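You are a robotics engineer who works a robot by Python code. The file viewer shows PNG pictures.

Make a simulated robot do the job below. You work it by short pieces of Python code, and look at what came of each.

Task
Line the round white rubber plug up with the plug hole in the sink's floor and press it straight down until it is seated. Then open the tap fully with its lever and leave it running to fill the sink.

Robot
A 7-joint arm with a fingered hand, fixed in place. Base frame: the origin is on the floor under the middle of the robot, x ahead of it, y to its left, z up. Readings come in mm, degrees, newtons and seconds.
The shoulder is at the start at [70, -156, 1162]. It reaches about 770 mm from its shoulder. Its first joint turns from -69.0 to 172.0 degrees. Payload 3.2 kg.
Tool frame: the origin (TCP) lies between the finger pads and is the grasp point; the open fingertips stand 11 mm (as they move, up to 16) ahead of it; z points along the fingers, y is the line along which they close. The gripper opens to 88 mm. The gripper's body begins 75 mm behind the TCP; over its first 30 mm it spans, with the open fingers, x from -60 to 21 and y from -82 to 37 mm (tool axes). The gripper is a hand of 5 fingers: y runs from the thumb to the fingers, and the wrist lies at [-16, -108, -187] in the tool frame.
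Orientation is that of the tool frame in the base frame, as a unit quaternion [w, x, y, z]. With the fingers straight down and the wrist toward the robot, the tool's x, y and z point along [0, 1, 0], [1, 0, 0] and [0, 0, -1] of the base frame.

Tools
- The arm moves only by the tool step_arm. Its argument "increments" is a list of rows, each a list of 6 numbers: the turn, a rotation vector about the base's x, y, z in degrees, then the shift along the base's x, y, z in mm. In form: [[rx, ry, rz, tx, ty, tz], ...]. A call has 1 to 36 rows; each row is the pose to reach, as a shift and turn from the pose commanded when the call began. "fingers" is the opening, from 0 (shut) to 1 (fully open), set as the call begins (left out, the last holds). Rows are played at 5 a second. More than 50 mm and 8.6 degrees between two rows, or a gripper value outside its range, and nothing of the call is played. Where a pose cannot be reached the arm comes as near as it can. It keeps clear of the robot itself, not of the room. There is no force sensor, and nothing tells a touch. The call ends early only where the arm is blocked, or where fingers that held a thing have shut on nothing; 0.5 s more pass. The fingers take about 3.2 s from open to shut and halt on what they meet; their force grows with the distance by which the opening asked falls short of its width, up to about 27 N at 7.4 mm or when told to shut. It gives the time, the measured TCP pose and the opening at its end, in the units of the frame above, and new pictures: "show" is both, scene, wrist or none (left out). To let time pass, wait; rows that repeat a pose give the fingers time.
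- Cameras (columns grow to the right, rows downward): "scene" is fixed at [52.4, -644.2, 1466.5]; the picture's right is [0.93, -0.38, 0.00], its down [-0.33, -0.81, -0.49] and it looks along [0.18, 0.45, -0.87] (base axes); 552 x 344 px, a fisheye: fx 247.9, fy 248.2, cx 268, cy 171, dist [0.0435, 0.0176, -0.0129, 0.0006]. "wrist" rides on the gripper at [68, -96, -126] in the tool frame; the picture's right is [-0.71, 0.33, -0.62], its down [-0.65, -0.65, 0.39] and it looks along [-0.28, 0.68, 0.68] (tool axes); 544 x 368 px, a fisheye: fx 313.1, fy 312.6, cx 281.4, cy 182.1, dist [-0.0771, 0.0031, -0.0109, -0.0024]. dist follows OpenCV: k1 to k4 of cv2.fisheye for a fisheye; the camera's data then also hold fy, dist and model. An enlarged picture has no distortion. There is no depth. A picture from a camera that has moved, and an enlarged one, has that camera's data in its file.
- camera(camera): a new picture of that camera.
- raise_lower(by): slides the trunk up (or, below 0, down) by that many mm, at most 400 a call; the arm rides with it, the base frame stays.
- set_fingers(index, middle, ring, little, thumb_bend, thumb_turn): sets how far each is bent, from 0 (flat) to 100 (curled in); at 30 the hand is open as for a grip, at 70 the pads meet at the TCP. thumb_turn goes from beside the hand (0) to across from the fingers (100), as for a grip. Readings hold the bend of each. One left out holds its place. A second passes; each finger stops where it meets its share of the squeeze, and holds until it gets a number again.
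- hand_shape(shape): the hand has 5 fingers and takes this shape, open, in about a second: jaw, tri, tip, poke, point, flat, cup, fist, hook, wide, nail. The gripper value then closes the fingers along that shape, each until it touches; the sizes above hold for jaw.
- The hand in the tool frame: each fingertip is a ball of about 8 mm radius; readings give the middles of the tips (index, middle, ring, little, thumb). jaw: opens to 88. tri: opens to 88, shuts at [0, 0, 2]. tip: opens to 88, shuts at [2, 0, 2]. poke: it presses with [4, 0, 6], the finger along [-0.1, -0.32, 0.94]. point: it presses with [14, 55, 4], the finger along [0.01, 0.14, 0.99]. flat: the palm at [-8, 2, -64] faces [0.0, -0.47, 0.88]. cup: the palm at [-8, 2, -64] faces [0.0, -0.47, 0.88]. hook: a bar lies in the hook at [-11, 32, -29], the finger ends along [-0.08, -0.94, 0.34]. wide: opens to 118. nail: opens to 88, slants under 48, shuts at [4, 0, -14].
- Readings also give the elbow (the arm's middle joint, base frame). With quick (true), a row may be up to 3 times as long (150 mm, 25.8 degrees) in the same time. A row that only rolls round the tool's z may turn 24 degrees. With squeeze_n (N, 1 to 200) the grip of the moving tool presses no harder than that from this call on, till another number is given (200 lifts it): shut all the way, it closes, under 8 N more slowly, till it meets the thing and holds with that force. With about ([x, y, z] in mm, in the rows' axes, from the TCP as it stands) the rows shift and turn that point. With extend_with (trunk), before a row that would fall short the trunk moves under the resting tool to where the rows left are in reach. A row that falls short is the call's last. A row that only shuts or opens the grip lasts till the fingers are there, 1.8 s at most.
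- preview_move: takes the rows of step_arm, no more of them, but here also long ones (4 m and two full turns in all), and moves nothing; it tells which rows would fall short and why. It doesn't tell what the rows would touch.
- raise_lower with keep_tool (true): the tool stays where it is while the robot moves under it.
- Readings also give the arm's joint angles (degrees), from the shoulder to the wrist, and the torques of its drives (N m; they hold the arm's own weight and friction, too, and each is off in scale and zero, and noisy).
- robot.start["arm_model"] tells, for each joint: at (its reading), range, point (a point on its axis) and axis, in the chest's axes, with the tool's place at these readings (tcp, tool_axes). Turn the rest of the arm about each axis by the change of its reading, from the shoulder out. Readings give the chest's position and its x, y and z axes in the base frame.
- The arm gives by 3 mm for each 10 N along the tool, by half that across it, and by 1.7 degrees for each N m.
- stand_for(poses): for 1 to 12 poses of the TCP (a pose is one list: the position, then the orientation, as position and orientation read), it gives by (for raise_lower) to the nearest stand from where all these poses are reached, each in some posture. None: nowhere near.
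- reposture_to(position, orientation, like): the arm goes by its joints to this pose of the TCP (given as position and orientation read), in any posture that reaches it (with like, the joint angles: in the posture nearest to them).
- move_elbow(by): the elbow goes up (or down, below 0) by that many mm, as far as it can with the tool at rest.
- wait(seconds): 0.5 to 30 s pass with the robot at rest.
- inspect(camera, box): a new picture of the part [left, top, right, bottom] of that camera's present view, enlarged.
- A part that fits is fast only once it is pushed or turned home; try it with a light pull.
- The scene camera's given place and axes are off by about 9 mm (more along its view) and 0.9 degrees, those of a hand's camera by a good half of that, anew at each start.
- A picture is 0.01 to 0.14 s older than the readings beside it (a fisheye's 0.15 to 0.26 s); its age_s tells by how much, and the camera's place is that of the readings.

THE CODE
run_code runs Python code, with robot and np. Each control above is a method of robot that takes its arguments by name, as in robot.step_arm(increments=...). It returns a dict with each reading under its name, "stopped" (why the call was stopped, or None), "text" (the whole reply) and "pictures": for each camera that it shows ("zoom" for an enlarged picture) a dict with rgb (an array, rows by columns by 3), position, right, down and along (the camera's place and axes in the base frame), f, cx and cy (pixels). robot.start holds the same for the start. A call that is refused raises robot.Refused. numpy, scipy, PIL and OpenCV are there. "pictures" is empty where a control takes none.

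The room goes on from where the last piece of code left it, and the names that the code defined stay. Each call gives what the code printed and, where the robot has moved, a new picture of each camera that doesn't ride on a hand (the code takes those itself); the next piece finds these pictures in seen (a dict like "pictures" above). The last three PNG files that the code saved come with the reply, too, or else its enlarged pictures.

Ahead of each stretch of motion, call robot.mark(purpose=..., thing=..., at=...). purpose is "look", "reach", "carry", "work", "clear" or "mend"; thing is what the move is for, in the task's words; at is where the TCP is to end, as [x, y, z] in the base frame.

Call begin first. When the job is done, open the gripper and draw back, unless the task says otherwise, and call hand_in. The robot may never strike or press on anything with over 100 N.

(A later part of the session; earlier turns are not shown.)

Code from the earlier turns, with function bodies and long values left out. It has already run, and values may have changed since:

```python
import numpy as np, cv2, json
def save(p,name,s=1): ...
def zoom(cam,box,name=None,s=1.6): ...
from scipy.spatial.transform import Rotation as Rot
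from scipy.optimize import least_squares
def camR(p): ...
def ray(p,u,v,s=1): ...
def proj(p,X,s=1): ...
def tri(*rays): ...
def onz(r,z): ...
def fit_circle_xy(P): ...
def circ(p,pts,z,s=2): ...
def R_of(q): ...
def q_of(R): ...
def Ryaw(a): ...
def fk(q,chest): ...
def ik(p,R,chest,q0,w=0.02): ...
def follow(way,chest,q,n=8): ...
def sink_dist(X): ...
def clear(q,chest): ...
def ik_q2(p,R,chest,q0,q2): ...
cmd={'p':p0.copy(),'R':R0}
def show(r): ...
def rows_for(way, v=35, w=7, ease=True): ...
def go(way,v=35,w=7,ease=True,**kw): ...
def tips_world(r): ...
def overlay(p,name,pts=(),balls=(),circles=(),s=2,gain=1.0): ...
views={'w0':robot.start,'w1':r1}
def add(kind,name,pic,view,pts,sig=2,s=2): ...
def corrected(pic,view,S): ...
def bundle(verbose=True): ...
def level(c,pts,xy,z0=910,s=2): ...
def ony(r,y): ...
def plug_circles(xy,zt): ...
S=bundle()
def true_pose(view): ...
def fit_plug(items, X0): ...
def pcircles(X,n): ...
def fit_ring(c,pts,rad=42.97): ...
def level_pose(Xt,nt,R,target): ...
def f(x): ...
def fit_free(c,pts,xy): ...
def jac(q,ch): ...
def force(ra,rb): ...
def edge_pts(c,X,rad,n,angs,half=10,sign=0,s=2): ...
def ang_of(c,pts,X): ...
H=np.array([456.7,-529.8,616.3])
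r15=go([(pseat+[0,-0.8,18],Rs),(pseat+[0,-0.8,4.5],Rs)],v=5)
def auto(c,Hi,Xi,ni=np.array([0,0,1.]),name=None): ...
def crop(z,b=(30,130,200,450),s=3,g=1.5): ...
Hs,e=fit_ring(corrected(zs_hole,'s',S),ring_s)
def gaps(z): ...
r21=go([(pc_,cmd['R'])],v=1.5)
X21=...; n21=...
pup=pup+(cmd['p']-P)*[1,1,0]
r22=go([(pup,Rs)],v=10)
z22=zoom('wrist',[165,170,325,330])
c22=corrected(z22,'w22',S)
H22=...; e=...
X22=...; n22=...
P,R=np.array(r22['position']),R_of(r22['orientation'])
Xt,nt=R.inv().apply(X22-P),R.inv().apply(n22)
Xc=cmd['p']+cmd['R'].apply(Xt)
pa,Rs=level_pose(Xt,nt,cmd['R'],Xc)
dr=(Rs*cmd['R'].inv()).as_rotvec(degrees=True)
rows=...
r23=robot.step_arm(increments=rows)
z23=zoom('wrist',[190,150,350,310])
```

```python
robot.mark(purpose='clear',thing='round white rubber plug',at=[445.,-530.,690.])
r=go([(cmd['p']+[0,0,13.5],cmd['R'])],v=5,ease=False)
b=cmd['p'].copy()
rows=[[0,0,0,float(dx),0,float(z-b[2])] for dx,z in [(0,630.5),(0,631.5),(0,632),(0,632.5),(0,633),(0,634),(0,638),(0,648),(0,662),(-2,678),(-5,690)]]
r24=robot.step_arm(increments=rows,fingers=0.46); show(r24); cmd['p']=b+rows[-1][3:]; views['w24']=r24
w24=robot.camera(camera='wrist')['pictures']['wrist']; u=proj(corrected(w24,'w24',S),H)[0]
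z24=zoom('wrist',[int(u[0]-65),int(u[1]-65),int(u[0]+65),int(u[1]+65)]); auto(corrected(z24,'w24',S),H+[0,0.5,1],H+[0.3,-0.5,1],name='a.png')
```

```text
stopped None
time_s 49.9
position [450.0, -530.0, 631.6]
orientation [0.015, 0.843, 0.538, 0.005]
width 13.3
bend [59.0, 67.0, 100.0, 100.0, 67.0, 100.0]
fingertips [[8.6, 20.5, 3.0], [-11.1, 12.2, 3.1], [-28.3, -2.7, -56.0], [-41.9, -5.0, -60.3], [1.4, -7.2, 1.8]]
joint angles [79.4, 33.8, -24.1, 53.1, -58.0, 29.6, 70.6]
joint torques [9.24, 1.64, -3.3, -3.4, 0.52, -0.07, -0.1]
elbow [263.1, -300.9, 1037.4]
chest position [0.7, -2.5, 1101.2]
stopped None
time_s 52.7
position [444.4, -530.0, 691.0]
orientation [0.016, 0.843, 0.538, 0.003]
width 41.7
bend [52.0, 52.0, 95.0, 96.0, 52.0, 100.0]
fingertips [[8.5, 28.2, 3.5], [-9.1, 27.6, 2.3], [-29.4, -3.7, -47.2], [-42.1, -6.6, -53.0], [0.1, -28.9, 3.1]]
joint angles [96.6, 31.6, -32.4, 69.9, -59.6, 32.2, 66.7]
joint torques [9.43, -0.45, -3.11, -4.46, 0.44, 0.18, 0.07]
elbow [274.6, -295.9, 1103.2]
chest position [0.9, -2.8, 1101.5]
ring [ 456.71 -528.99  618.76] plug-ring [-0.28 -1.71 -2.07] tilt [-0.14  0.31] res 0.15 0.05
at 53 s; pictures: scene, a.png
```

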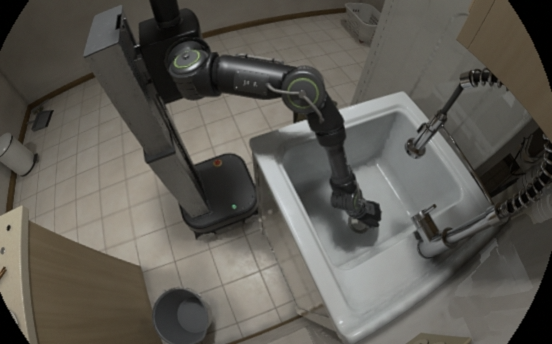

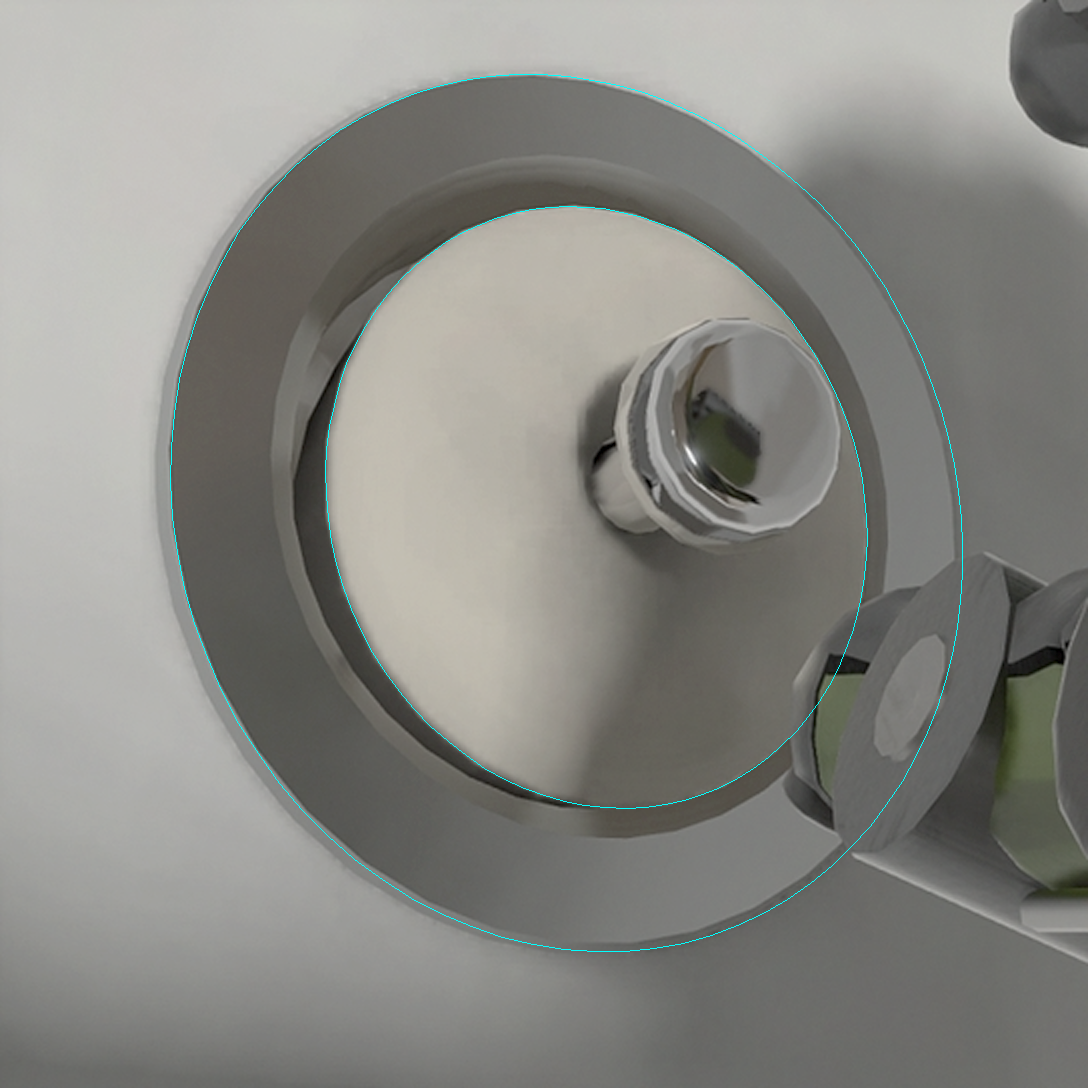

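```python
def Rlev(a,yaw=0):
    s_,c_=np.sin(np.radians(a)),np.cos(np.radians(a))
    return Rot.from_euler('z',yaw,degrees=True)*Rot.from_matrix(np.array([[s_,0,c_],[0,-1,0],[c_,0,-s_]]).T)
def segd(X,a,b):
    a=np.array(a,float);b=np.array(b,float); t=np.clip((X-a)@(b-a)/((b-a)@(b-a)),0,1); return np.linalg.norm(X-a-t[:,None]*(b-a),axis=1)
TAP={'head':([472,-493,1040],[472,-493,1041],30),'wand':([472,-493,1040],[472,-493,1270],17),'stay':([472,-493,1140],[459,-705,1140],8),'body':([458.5,-705,890],[458.5,-705,985],27),'col':([458.5,-705,985],[458.5,-705,1300],19),'hub':([458.6,-630,935],[458.6,-690,935],24)}
HB=[([-16,-108,-187],58),([-16,-75,-143],45),([-16,-50,-110],42),([0,-10,-85],26),([-36,-10,-85],26),([6,22,-65],18),([-18,22,-65],18),([-44,20,-68],18),([5,-60,-75],22),([0,-48,-35],13),([0,-29,3],9),([9,28,3],9),([-10,28,3],9),([9,36,-25],11),([-10,36,-25],11),([-35,0,-45],20),([-35,22,-30],18),([68,-96,-126],25)]
def tapclear(p,R):
    X=np.array(p)+R.apply([h[0] for h in HB]); rr=np.array([h[1] for h in HB])
    return {**{k:round(float((segd(X,a,b)-rr-r).min())) for k,(a,b,r) in TAP.items()},'sink':round(float((sink_dist(X)-rr).min()))}
def check(way,r,v=35,w=7,every=2):
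    rows,_=rows_for(way,v,w); q=np.array(r['joint angles']); ch=np.array(r['chest position'])
    for i,row in enumerate(rows):
        p=cmd['p']+row[3:]; R=Rot.from_rotvec(row[:3],degrees=True)*cmd['R']; q,e=ik(p,R,ch,q)
        if i%every==0 or i==len(rows)-1: print(i,p.round(0),q.round(0),round(e,1),clear(q,ch),tapclear(p,R))
    print(robot.preview_move(increments=rows)['text'])
RL=Rlev(35,8)
way=[([425,-528,750],Ryaw(-32)),([385,-530,860],Ryaw(-48)),([365,-548,950],Rlev(70,28)),([372,-590,1005],Rlev(48,15)),([412,-630,1019],RL)]
check(way,r24)
print(tapclear([456.4,-625,988],RL),tapclear([456.4,-590,980],RL))
```

```text
0 [ 440. -530.  706.] [100.  31. -34.  74. -61.  32.  68.] 0.0 [199, 154, 108, 112] {'head': 116, 'wand': 129, 'stay': 219, 'body': 129, 'col': 187, 'hub': 109, 'sink': 50}
2 [ 419. -528.  768.] [116.  25. -43.  89. -64.  30.  74.] 0.0 [220, 209, 108, 108] {'head': 86, 'wand': 99, 'stay': 174, 'body': 103, 'col': 166, 'hub': 81, 'sink': 50}
4 [ 396. -529.  829.] [128.  18. -50. 100. -70.  25.  84.] 0.0 [227, 237, 136, 125] {'head': 81, 'wand': 94, 'stay': 142, 'body': 107, 'col': 138, 'hub': 60, 'sink': 52}
6 [ 380. -535.  884.] [137.  15. -56. 105. -81.  27. 100.] 0.0 [227, 221, 170, 144] {'head': 76, 'wand': 89, 'stay': 135, 'body': 112, 'col': 129, 'hub': 56, 'sink': 53}
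8 [ 369. -545.  933.] [144.  14. -63. 107. -87.  34. 114.] 0.0 [227, 215, 200, 166] {'head': 84, 'wand': 93, 'stay': 118, 'body': 110, 'col': 120, 'hub': 58, 'sink': 64}
10 [ 367. -562.  968.] [149.  16. -67. 105. -87.  38. 122.] 0.0 [227, 213, 206, 182] {'head': 104, 'wand': 101, 'stay': 113, 'body': 98, 'col': 105, 'hub': 59, 'sink': 75}
12 [ 371. -584.  997.] [153.  20. -69. 103. -83.  40. 127.] 0.0 [227, 215, 209, 190] {'head': 94, 'wand': 107, 'stay': 120, 'body': 85, 'col': 90, 'hub': 66, 'sink': 87}
14 [ 397. -615. 1014.] [154.  26. -67.  96. -75.  38. 129.] 0.0 [227, 211, 208, 188] {'head': 86, 'wand': 99, 'stay': 107, 'body': 51, 'col': 52, 'hub': 59, 'sink': 91}
16 [ 412. -630. 1019.] [154.  29. -64.  93. -70.  37. 128.] 0.0 [227, 209, 203, 186] {'head': 87, 'wand': 100, 'stay': 97, 'body': 34, 'col': 32, 'hub': 54, 'sink': 93}
every row is in reach
fingertips at the last pose, as now bent (base frame): [[423.0, -655.0, 1025.0], [413.0, -657.0, 1010.0], [357.0, -632.0, 1022.0], [344.0, -631.0, 1015.0], [410.0, -600.0, 1017.0]]
{'head': 63, 'wand': 61, 'stay': 60, 'body': 10, 'col': 14, 'hub': 10, 'sink': 62} {'head': 41, 'wand': 51, 'stay': 64, 'body': 41, 'col': 48, 'hub': 4, 'sink': 58}
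at 53 s; pictures: scene
```

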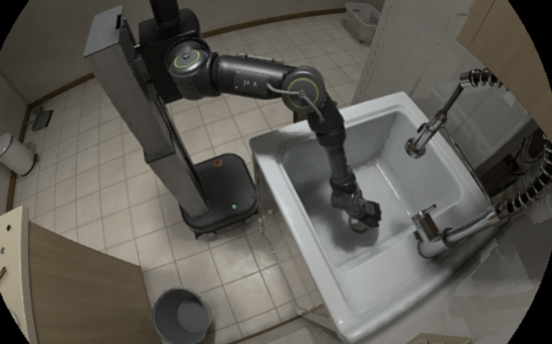

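```python
RL=Rlev(35,0); pL=np.array([456.2,-625.5,988.]); pre=pL-RL.apply([0,0,32])
way=[([425,-528,750],Ryaw(-32)),([385,-530,860],Ryaw(-50)),([368,-550,950],Rlev(70,24)),([378,-595,1002],Rlev(48,8)),([405,-622,1014],Rlev(37,1)),(pre,RL)]
print(tapclear(pL,RL),tapclear(pL+[0,35,-8],RL))
robot.mark(purpose='reach',thing="the tap's lever",at=[float(a) for a in pL])
r25=go(way,v=36); views['w25']=r25
w25=robot.camera(camera='wrist')['pictures']['wrist']
pin=S['pin'][:3].copy(); hub=np.array([pin[0],pin[1],935.])
levc=[(pin,5.2),(hub+[0,9,0],22.5,[0,1,0]),(hub+[0,-8.5,0],23,[0,1,0]),(hub+[0,-24,0],23,[0,1,0])]
overlay(corrected(w25,'w25',S),'a.png',circles=levc)
z25=zoom('wrist',[140,160,340,360]); overlay(corrected(z25,'w25',S),'b.png',circles=levc,gain=1.2)
zs25=zoom('scene',[337,200,381,244]); overlay(corrected(zs25,'s',S),'c.png',circles=[(Hs,42.97),(Hs+[0,0,0.5],29.9)],gain=1.4)
```

```text
{'head': 52, 'wand': 46, 'stay': 48, 'body': 15, 'col': 17, 'hub': 10, 'sink': 62} {'head': 32, 'wand': 38, 'stay': 53, 'body': 44, 'col': 50, 'hub': 4, 'sink': 61}
stopped None
time_s 56.7
position [429.6, -623.7, 1005.9]
orientation [-0.002, 0.887, -0.001, 0.462]
width 41.7
bend [52.0, 52.0, 95.0, 96.0, 52.0, 100.0]
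fingertips [[8.5, 28.2, 3.5], [-9.6, 28.5, 3.2], [-29.4, -3.7, -47.2], [-42.1, -6.6, -53.0], [0.1, -28.9, 3.1]]
joint angles [146.7, 23.0, -60.3, 97.0, -52.7, 31.6, 124.3]
joint torques [7.27, -7.18, -2.46, -6.65, 0.49, 0.36, -0.01]
elbow [200.6, -276.7, 1277.4]
chest position [0.5, -1.5, 1101.1]
at 57 s; pictures: scene, a.png, b.png, c.png
```

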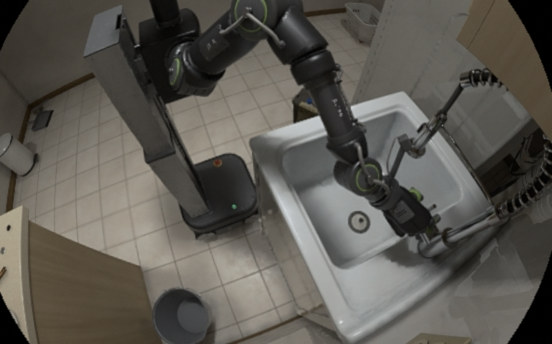

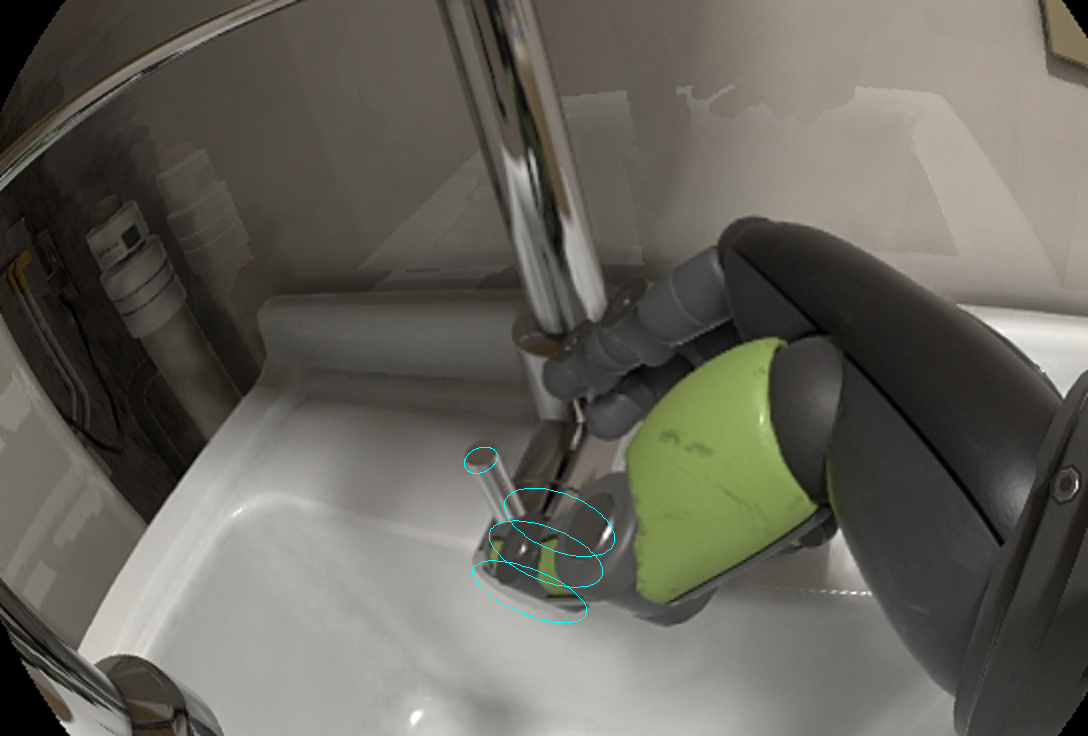

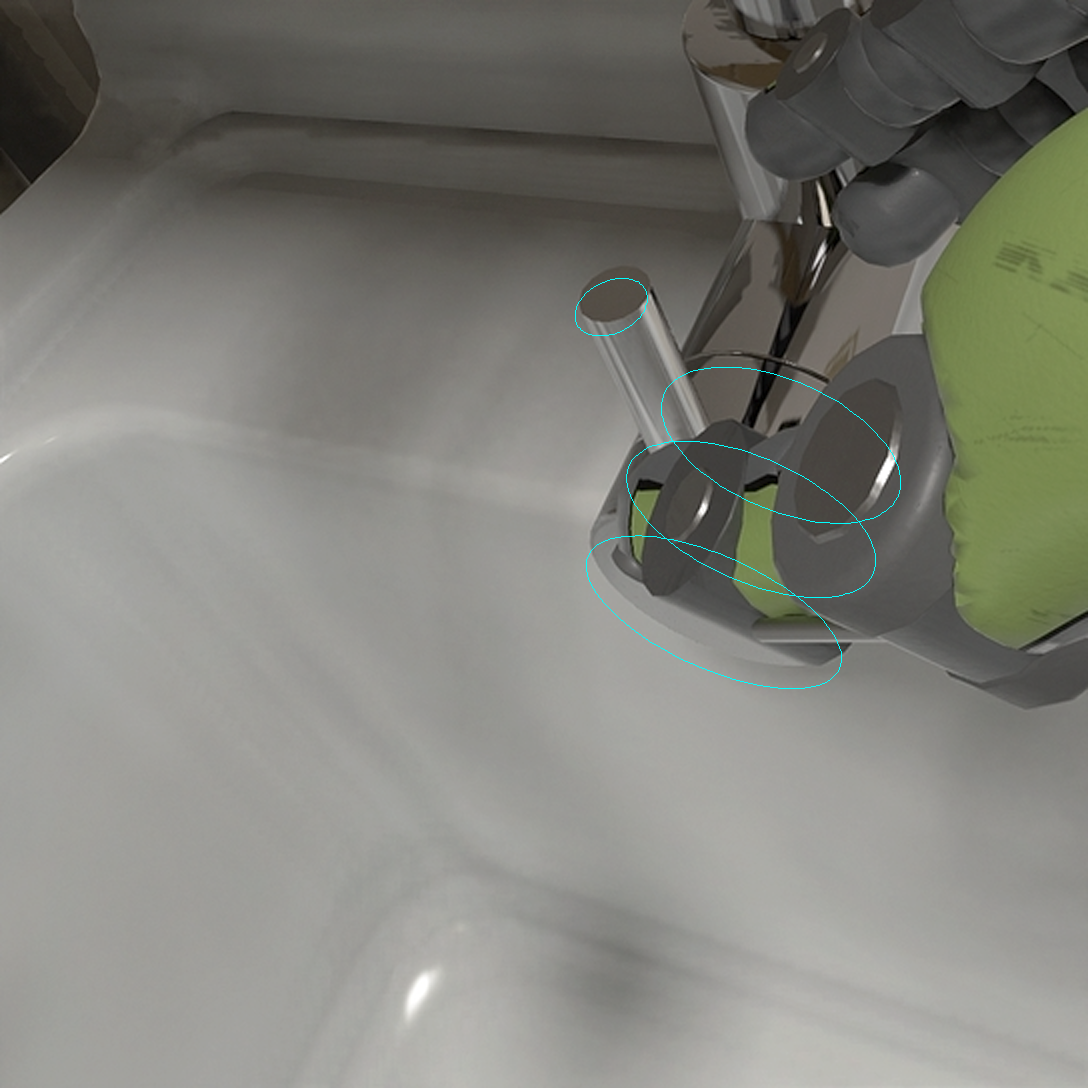

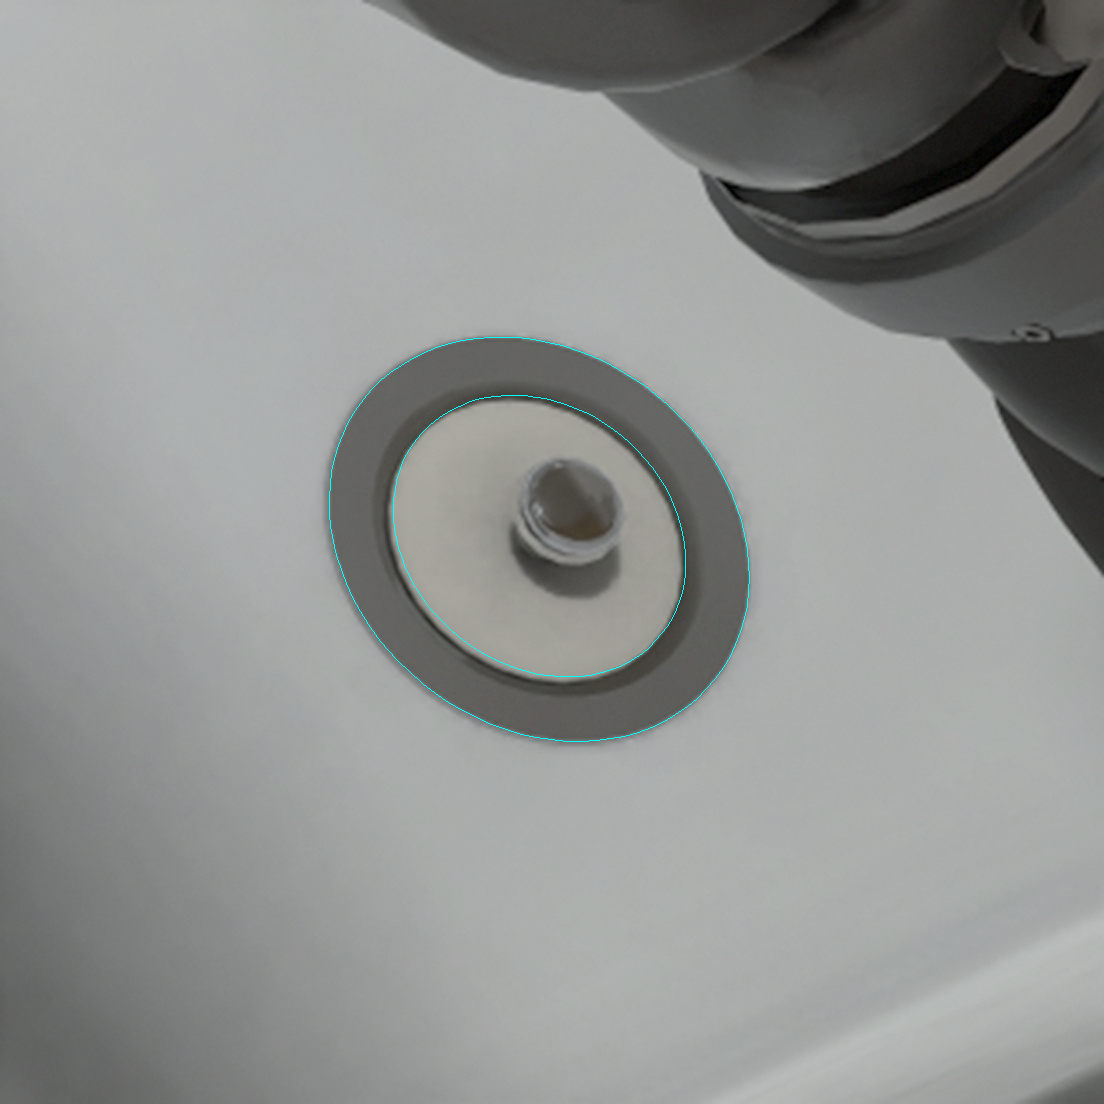

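```python
zs25b=zoom('scene',[365,110,465,250]); c=corrected(zs25b,'s',S)
overlay(c,'a.png',balls=[(np.array(w25['position']),25)],circles=[([472,-493,1040],27)]+levc,gain=1.5)
print(onz(ray(corrected(z25,'w25',S),615,294,2),pin[2]),pin)
```

```text
[ 458.96 -628.05 1001.55] [ 458.59 -625.89 1001.55]
at 57 s; pictures: a.png
```

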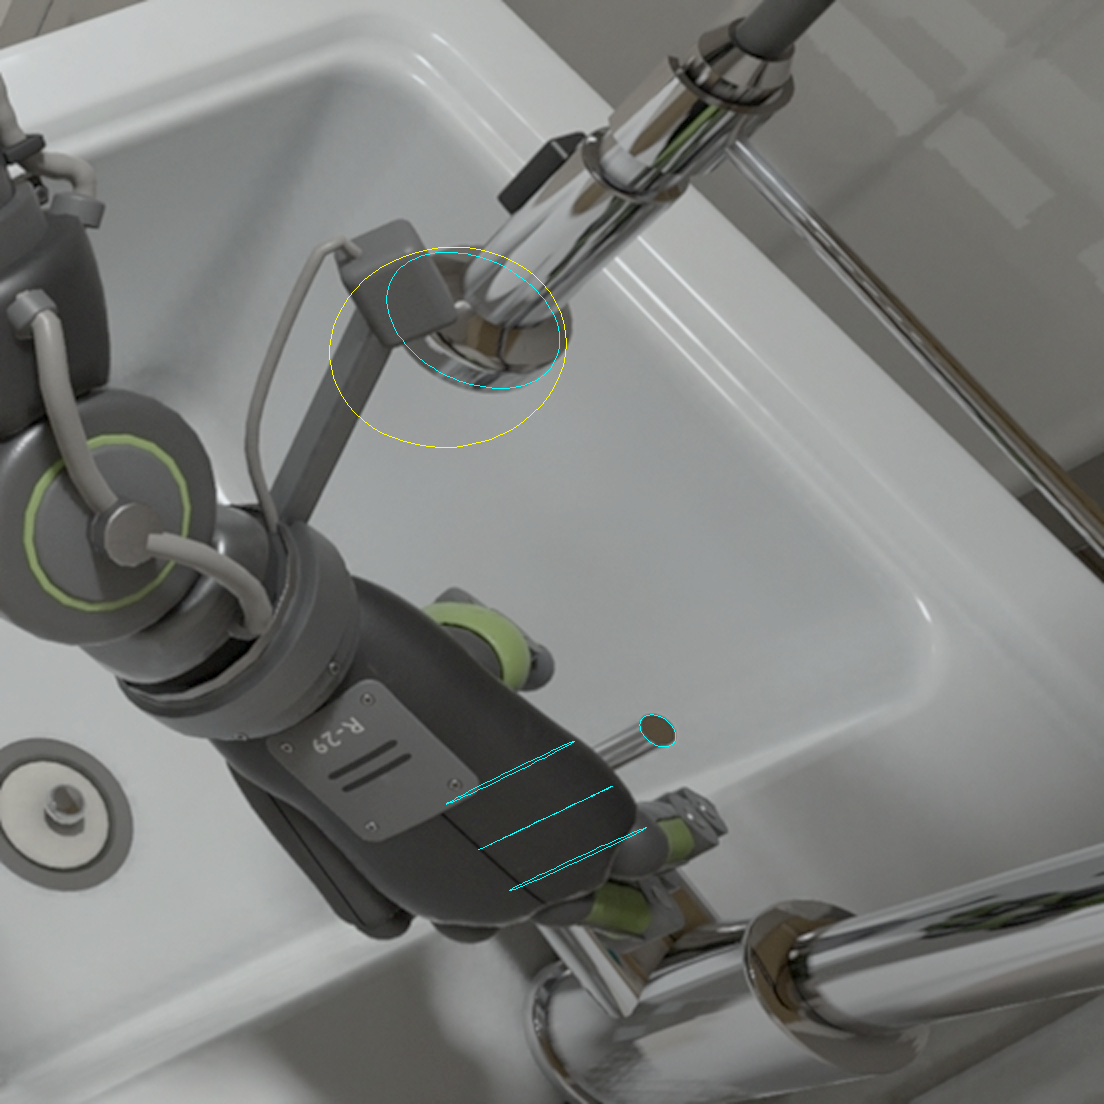

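```python
pL=np.array([456.6,-626.5,988.])
robot.mark(purpose='reach',thing="the tap's lever",at=[float(a) for a in pL])
r=go([(pL,RL)],v=12,fingers=0.3)
r26=robot.step_arm(increments=[[0]*6],fingers=0,squeeze_n=14); show(r26); views['w26']=r26
def look(tag,r):
    views[tag]=r
    zw=zoom('wrist',[200,150,380,330]); overlay(corrected(zw,tag,S),'a.png',circles=levc,gain=1.3)
    zs=zoom('scene',[385,135,470,250]); overlay(corrected(zs,'s',S),'b.png',circles=levc[:1],gain=1.4)
    return zw,zs
z26,zs26=look('w26',r26)
```

```text
stopped None
time_s 58.2
position [458.6, -626.2, 989.1]
orientation [-0.002, 0.887, -0.001, 0.462]
width 27.0
bend [57.0, 58.0, 95.0, 96.0, 58.0, 100.0]
fingertips [[9.2, 21.7, 3.6], [-9.6, 21.1, 3.5], [-28.0, -4.1, -46.5], [-42.1, -6.6, -53.0], [0.2, -20.8, 1.9]]
joint angles [141.5, 25.0, -55.7, 91.9, -48.2, 29.3, 122.8]
joint torques [7.65, -7.28, -2.6, -6.39, 0.6, 0.43, -0.1]
elbow [218.5, -283.0, 1258.5]
chest position [0.8, -1.5, 1101.1]
stopped None
time_s 60.2
position [459.0, -626.5, 989.1]
orientation [-0.003, 0.887, 0.0, 0.462]
width 5.6
bend [69.0, 69.0, 98.0, 99.0, 67.0, 100.0]
fingertips [[9.6, 9.4, 0.9], [-10.2, 11.3, 3.5], [-28.8, -4.4, -52.0], [-42.0, -7.5, -56.4], [-0.6, -10.3, 1.1]]
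joint angles [141.5, 25.0, -55.7, 91.9, -48.2, 29.3, 122.8]
joint torques [8.2, -7.14, -2.65, -5.55, 0.24, 0.39, -0.07]
elbow [218.4, -283.1, 1263.1]
chest position [1.0, -1.8, 1101.1]
at 62 s; pictures: scene, a.png, b.png
```

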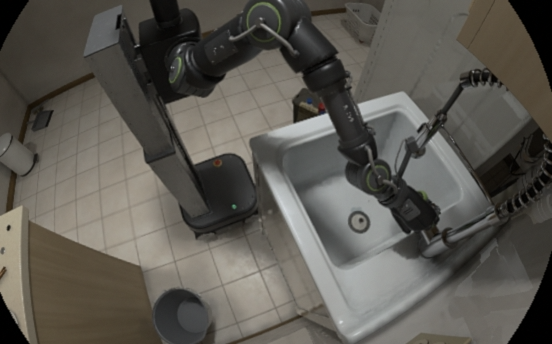

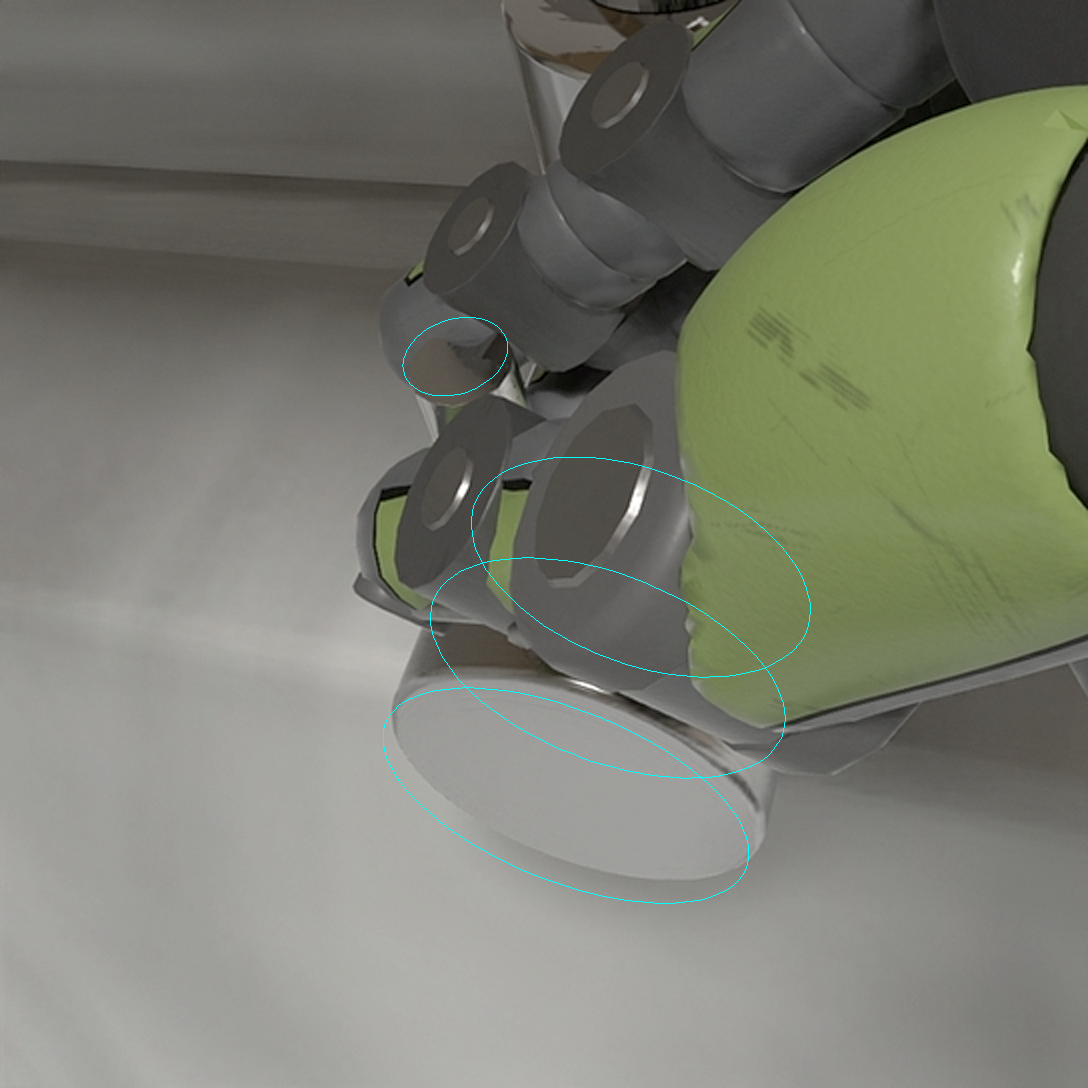

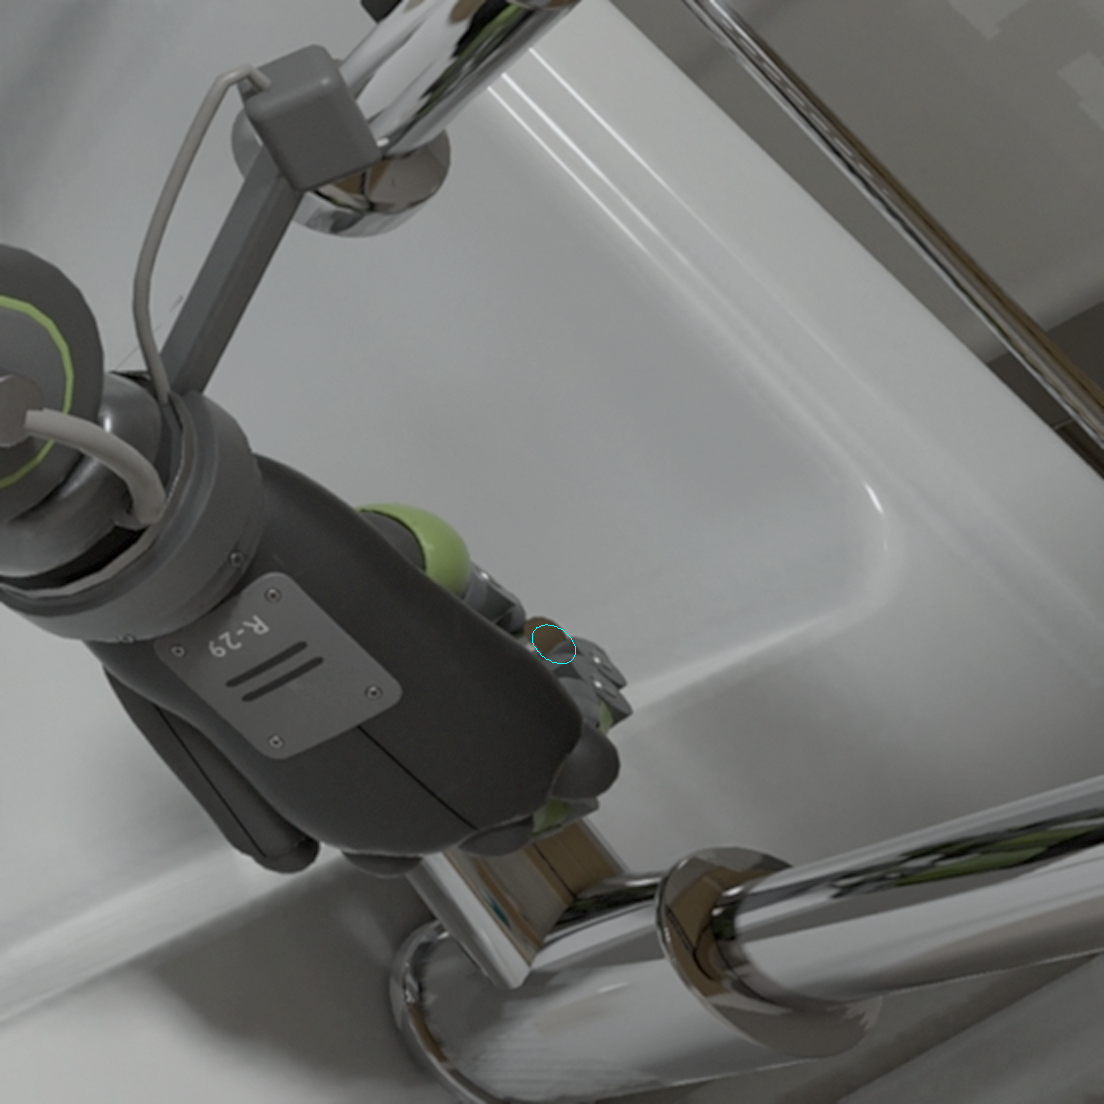

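```python
piv=np.array([456.6,-636.,935.])
def lever_pose(th,follow=1.0):
    Rx=Rot.from_euler('x',-th,degrees=True); return piv+Rx.apply(pL-piv), Rot.from_euler('x',-th*follow,degrees=True)*RL
robot.mark(purpose='work',thing="the tap's lever",at=[float(a) for a in lever_pose(24)[0]])
r27=go([lever_pose(t) for t in (6,12,18,24)],v=5,w=5)
print(cmd['p'],force(r26,r27))
z27,zs27=look('w27',r27)
```

```text
stopped None
time_s 64.6
position [458.0, -603.8, 980.0]
orientation [0.184, 0.867, 0.095, 0.453]
width 5.6
bend [69.0, 70.0, 100.0, 100.0, 67.0, 100.0]
fingertips [[9.6, 9.4, 0.9], [-9.3, 9.4, 2.3], [-29.3, -3.0, -55.4], [-42.7, -7.3, -58.4], [-0.7, -11.1, 1.8]]
joint angles [120.0, 10.8, -56.6, 102.6, -3.7, 50.3, 94.3]
joint torques [8.53, -3.0, -5.5, -3.54, 0.81, 0.54, -0.22]
elbow [285.3, -226.2, 1208.5]
chest position [0.3, -1.4, 1102.6]
[ 456.6  -605.76  979.55] [-7.24 -3.08  1.9 ]
at 67 s; pictures: scene, a.png, b.png
```

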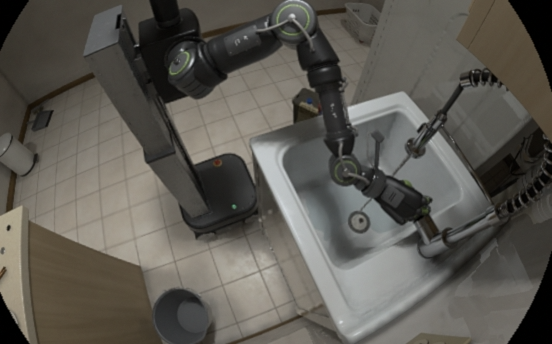

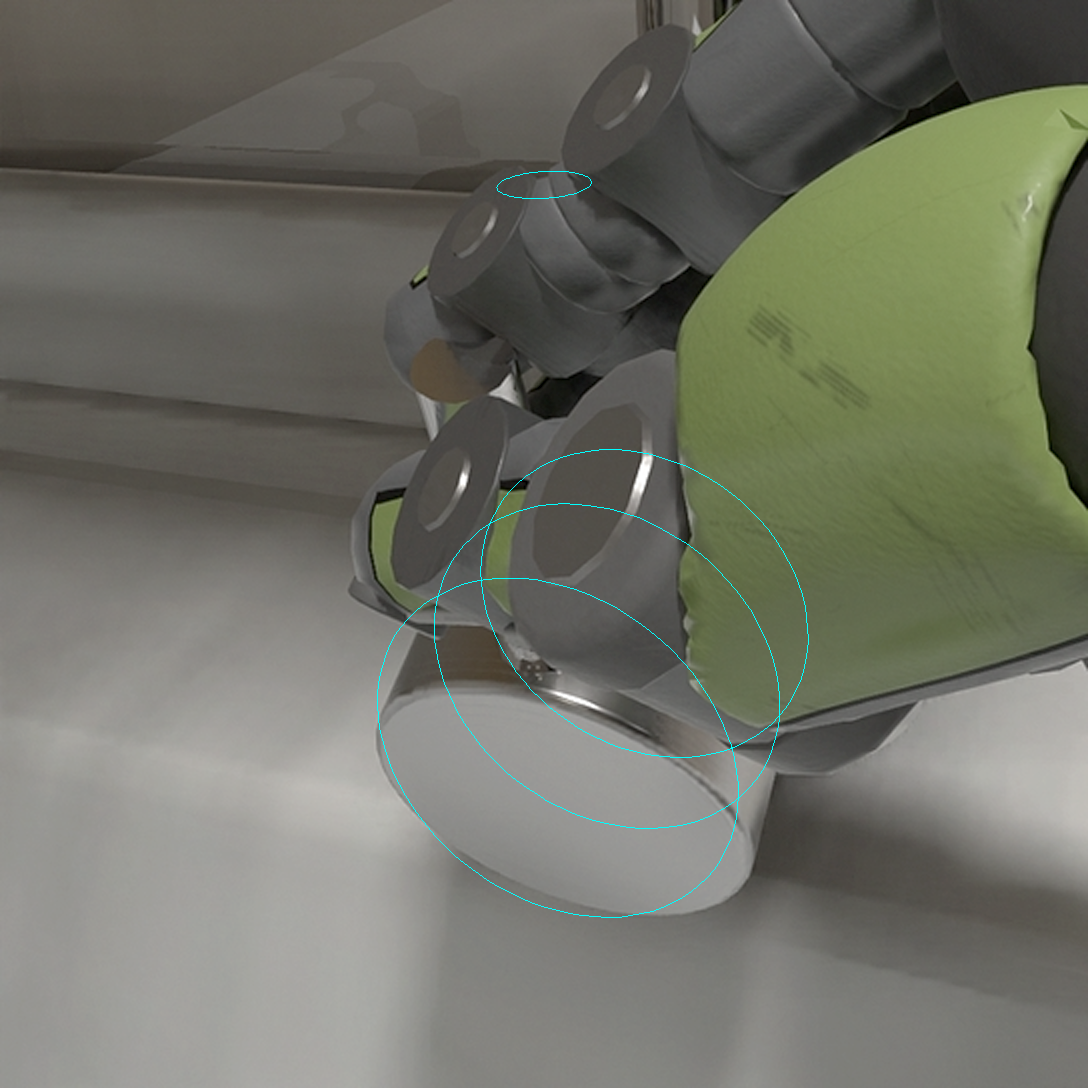

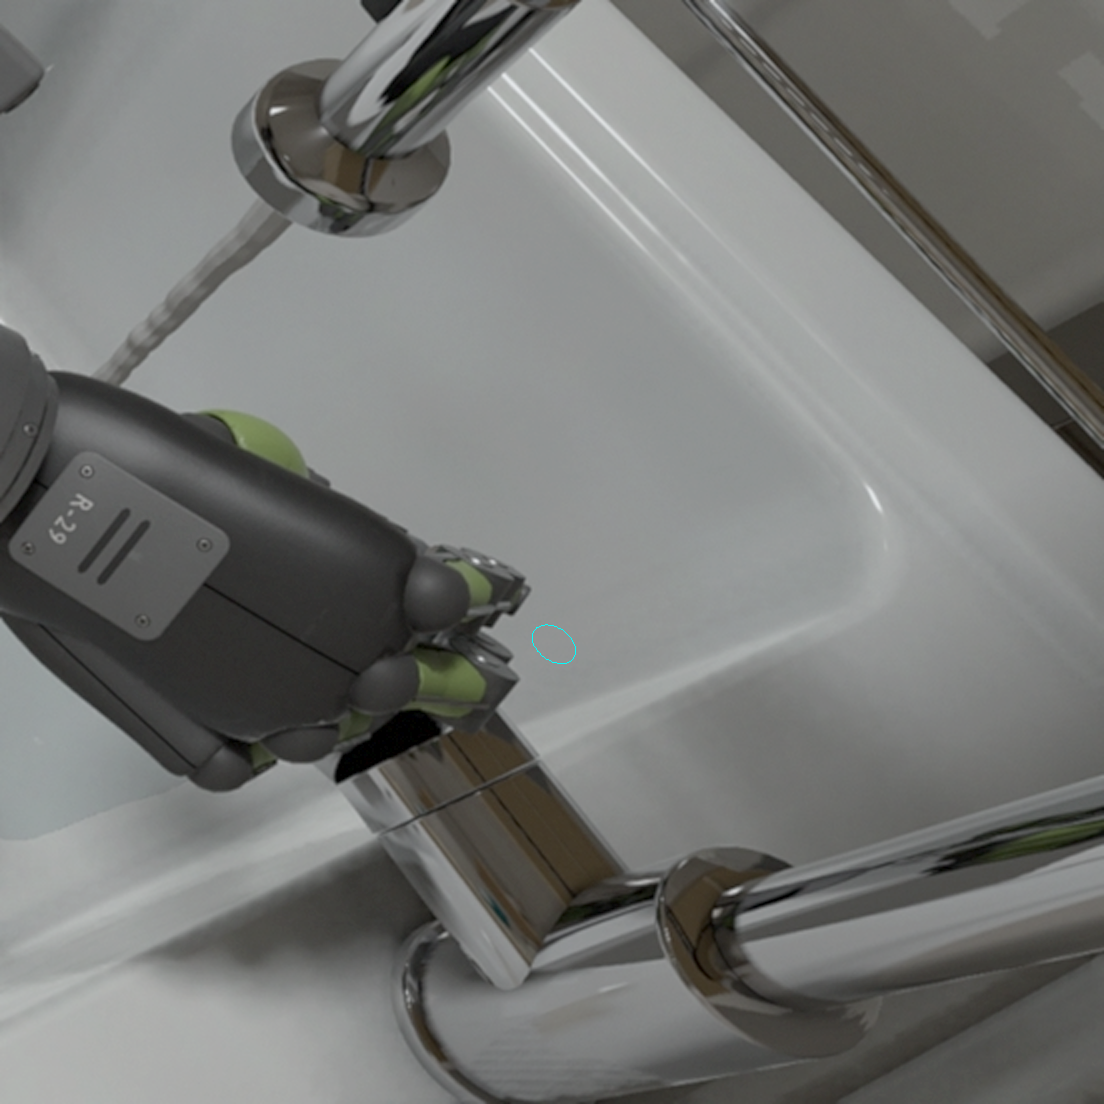

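```python
robot.mark(purpose='work',thing="the tap's lever",at=[float(a) for a in lever_pose(33)[0]])
r28=go([lever_pose(t) for t in (28.5,33)],v=4.5,w=5)
print(cmd['p'],force(r27,r28))
z28,zs28=look('w28',r28)
```

```text
stopped None
time_s 68.1
position [457.1, -598.3, 978.2]
orientation [0.251, 0.85, 0.13, 0.445]
width 5.2
bend [68.0, 70.0, 100.0, 100.0, 67.0, 100.0]
fingertips [[9.1, 9.6, 1.1], [-10.1, 8.3, 3.1], [-28.7, -3.7, -55.6], [-42.1, -6.1, -60.4], [-0.7, -11.1, 1.8]]
joint angles [114.0, 8.9, -55.3, 103.2, 7.8, 56.9, 86.3]
joint torques [7.73, -2.46, -5.0, -2.12, 0.4, 0.28, -0.38]
elbow [299.9, -220.2, 1186.0]
chest position [0.2, -1.3, 1102.7]
[ 456.6  -599.17  974.28] [-3.11  2.97 -1.14]
at 70 s; pictures: scene, a.png, b.png
```

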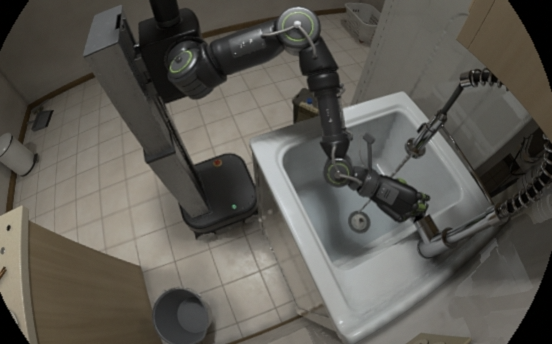

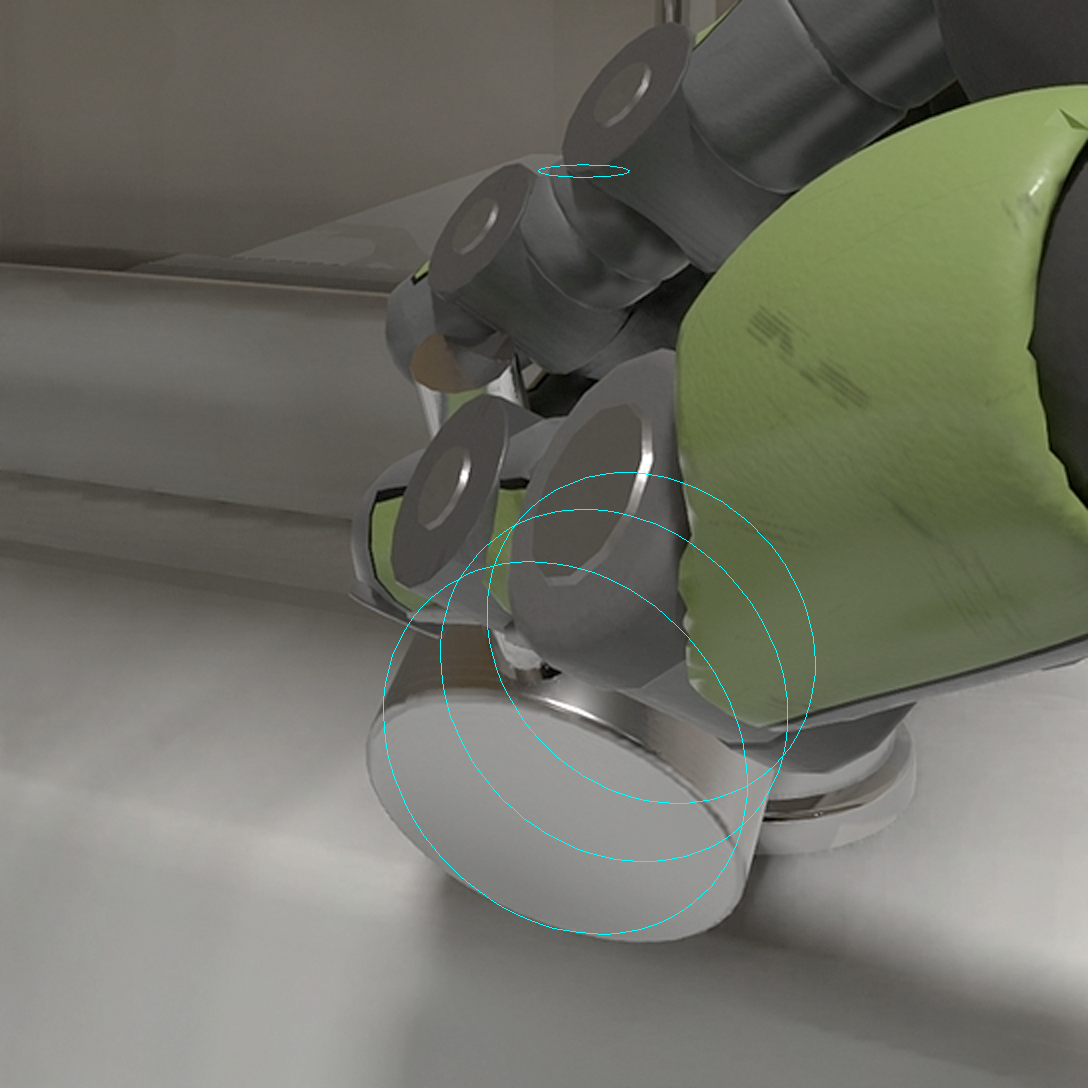

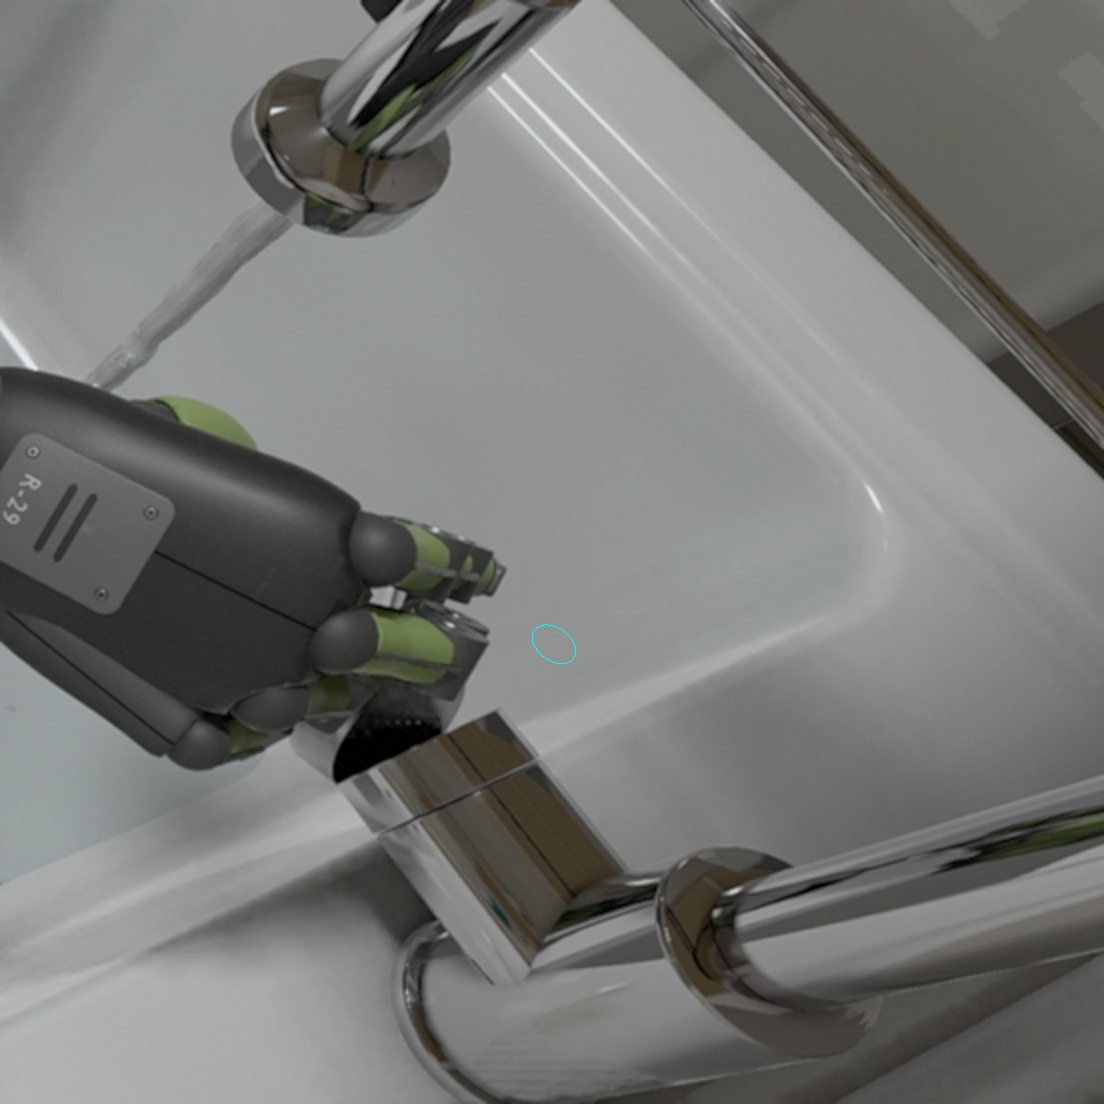

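```python
def lever_fit(z,tag,face,top):
    c=corrected(z,tag,S); o=c['position']; D=np.array([ray(c,u,v,2)[1] for u,v in face]); dt=ray(c,*top,2)[1]
    def f(x):
        th=np.radians(x[3]); n=np.array([0,np.cos(th),-np.sin(th)]); up=np.array([0,np.sin(th),np.cos(th)])
        t=((x[:3]-o)@n)/(D@n); T=x[:3]+66.5*up-8.5*n
        return np.r_[np.linalg.norm(o+D*t[:,None]-x[:3],axis=1)-22.0,np.cross(T-o,dt),0.5*(x[0]-458.8)]
    s=least_squares(f,[458,-617,930,20]); print(tag,'face centre',s.x[:3],'angle',round(s.x[3],1),'rms',np.std(s.fun).round(2)); return s.x
L26=lever_fit(z26,'w26',[(394,720),(410,688),(460,674),(540,681),(620,707),(700,757),(745,810),(750,845),(725,871),(670,880),(590,868),(510,837),(440,790)],(458,368))
L27=lever_fit(z27,'w27',[(379,745),(400,708),(460,693),(540,703),(620,733),(700,790),(743,845),(745,880),(715,907),(665,914),(580,902),(490,864),(420,812)],(460,365))
L28=lever_fit(z28,'w28',[(369,760),(390,717),(460,698),(540,709),(620,746),(690,800),(735,865),(735,900),(700,932),(640,941),(560,927),(480,892),(410,835)],(463,356))
```

```text
w26 face centre [ 458.78 -620.03  933.69] angle 1.1 rms 0.35
w27 face centre [ 457.61 -616.22  927.69] angle 22.7 rms 0.42
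w28 face centre [ 459.08 -615.46  926.04] angle 28.0 rms 0.41
at 70 s; pictures: none, as the robot has not moved
```

```python
th=np.radians(33); pe=cmd['p']+6*np.array([0,np.cos(th),-np.sin(th)])+2.5*np.array([0,np.sin(th),np.cos(th)])
robot.mark(purpose='work',thing="the tap's lever",at=[float(a) for a in pe])
r29=go([(pe,lever_pose(35)[1])],v=3.5,w=5)
print(cmd['p'],force(r28,r29))
z29,zs29=look('w29',r29)
```

```text
stopped None
time_s 70.8
position [455.6, -596.2, 975.7]
orientation [0.267, 0.846, 0.134, 0.442]
width 6.3
bend [65.0, 67.0, 100.0, 100.0, 67.0, 100.0]
fingertips [[9.5, 12.8, 2.3], [-9.6, 11.1, 3.0], [-28.7, -3.7, -55.6], [-42.4, -5.2, -60.0], [-0.4, -8.2, 0.5]]
joint angles [112.9, 7.8, -54.8, 104.2, 10.9, 58.7, 84.2]
joint torques [7.56, -4.37, -2.21, -1.41, -1.28, 0.9, -0.43]
elbow [300.8, -211.0, 1181.1]
chest position [0.1, -4.3, 1101.4]
[ 456.6  -592.77  973.1 ] [-2.   10.32 -1.02]
at 71 s; pictures: scene, a.png, b.png
```

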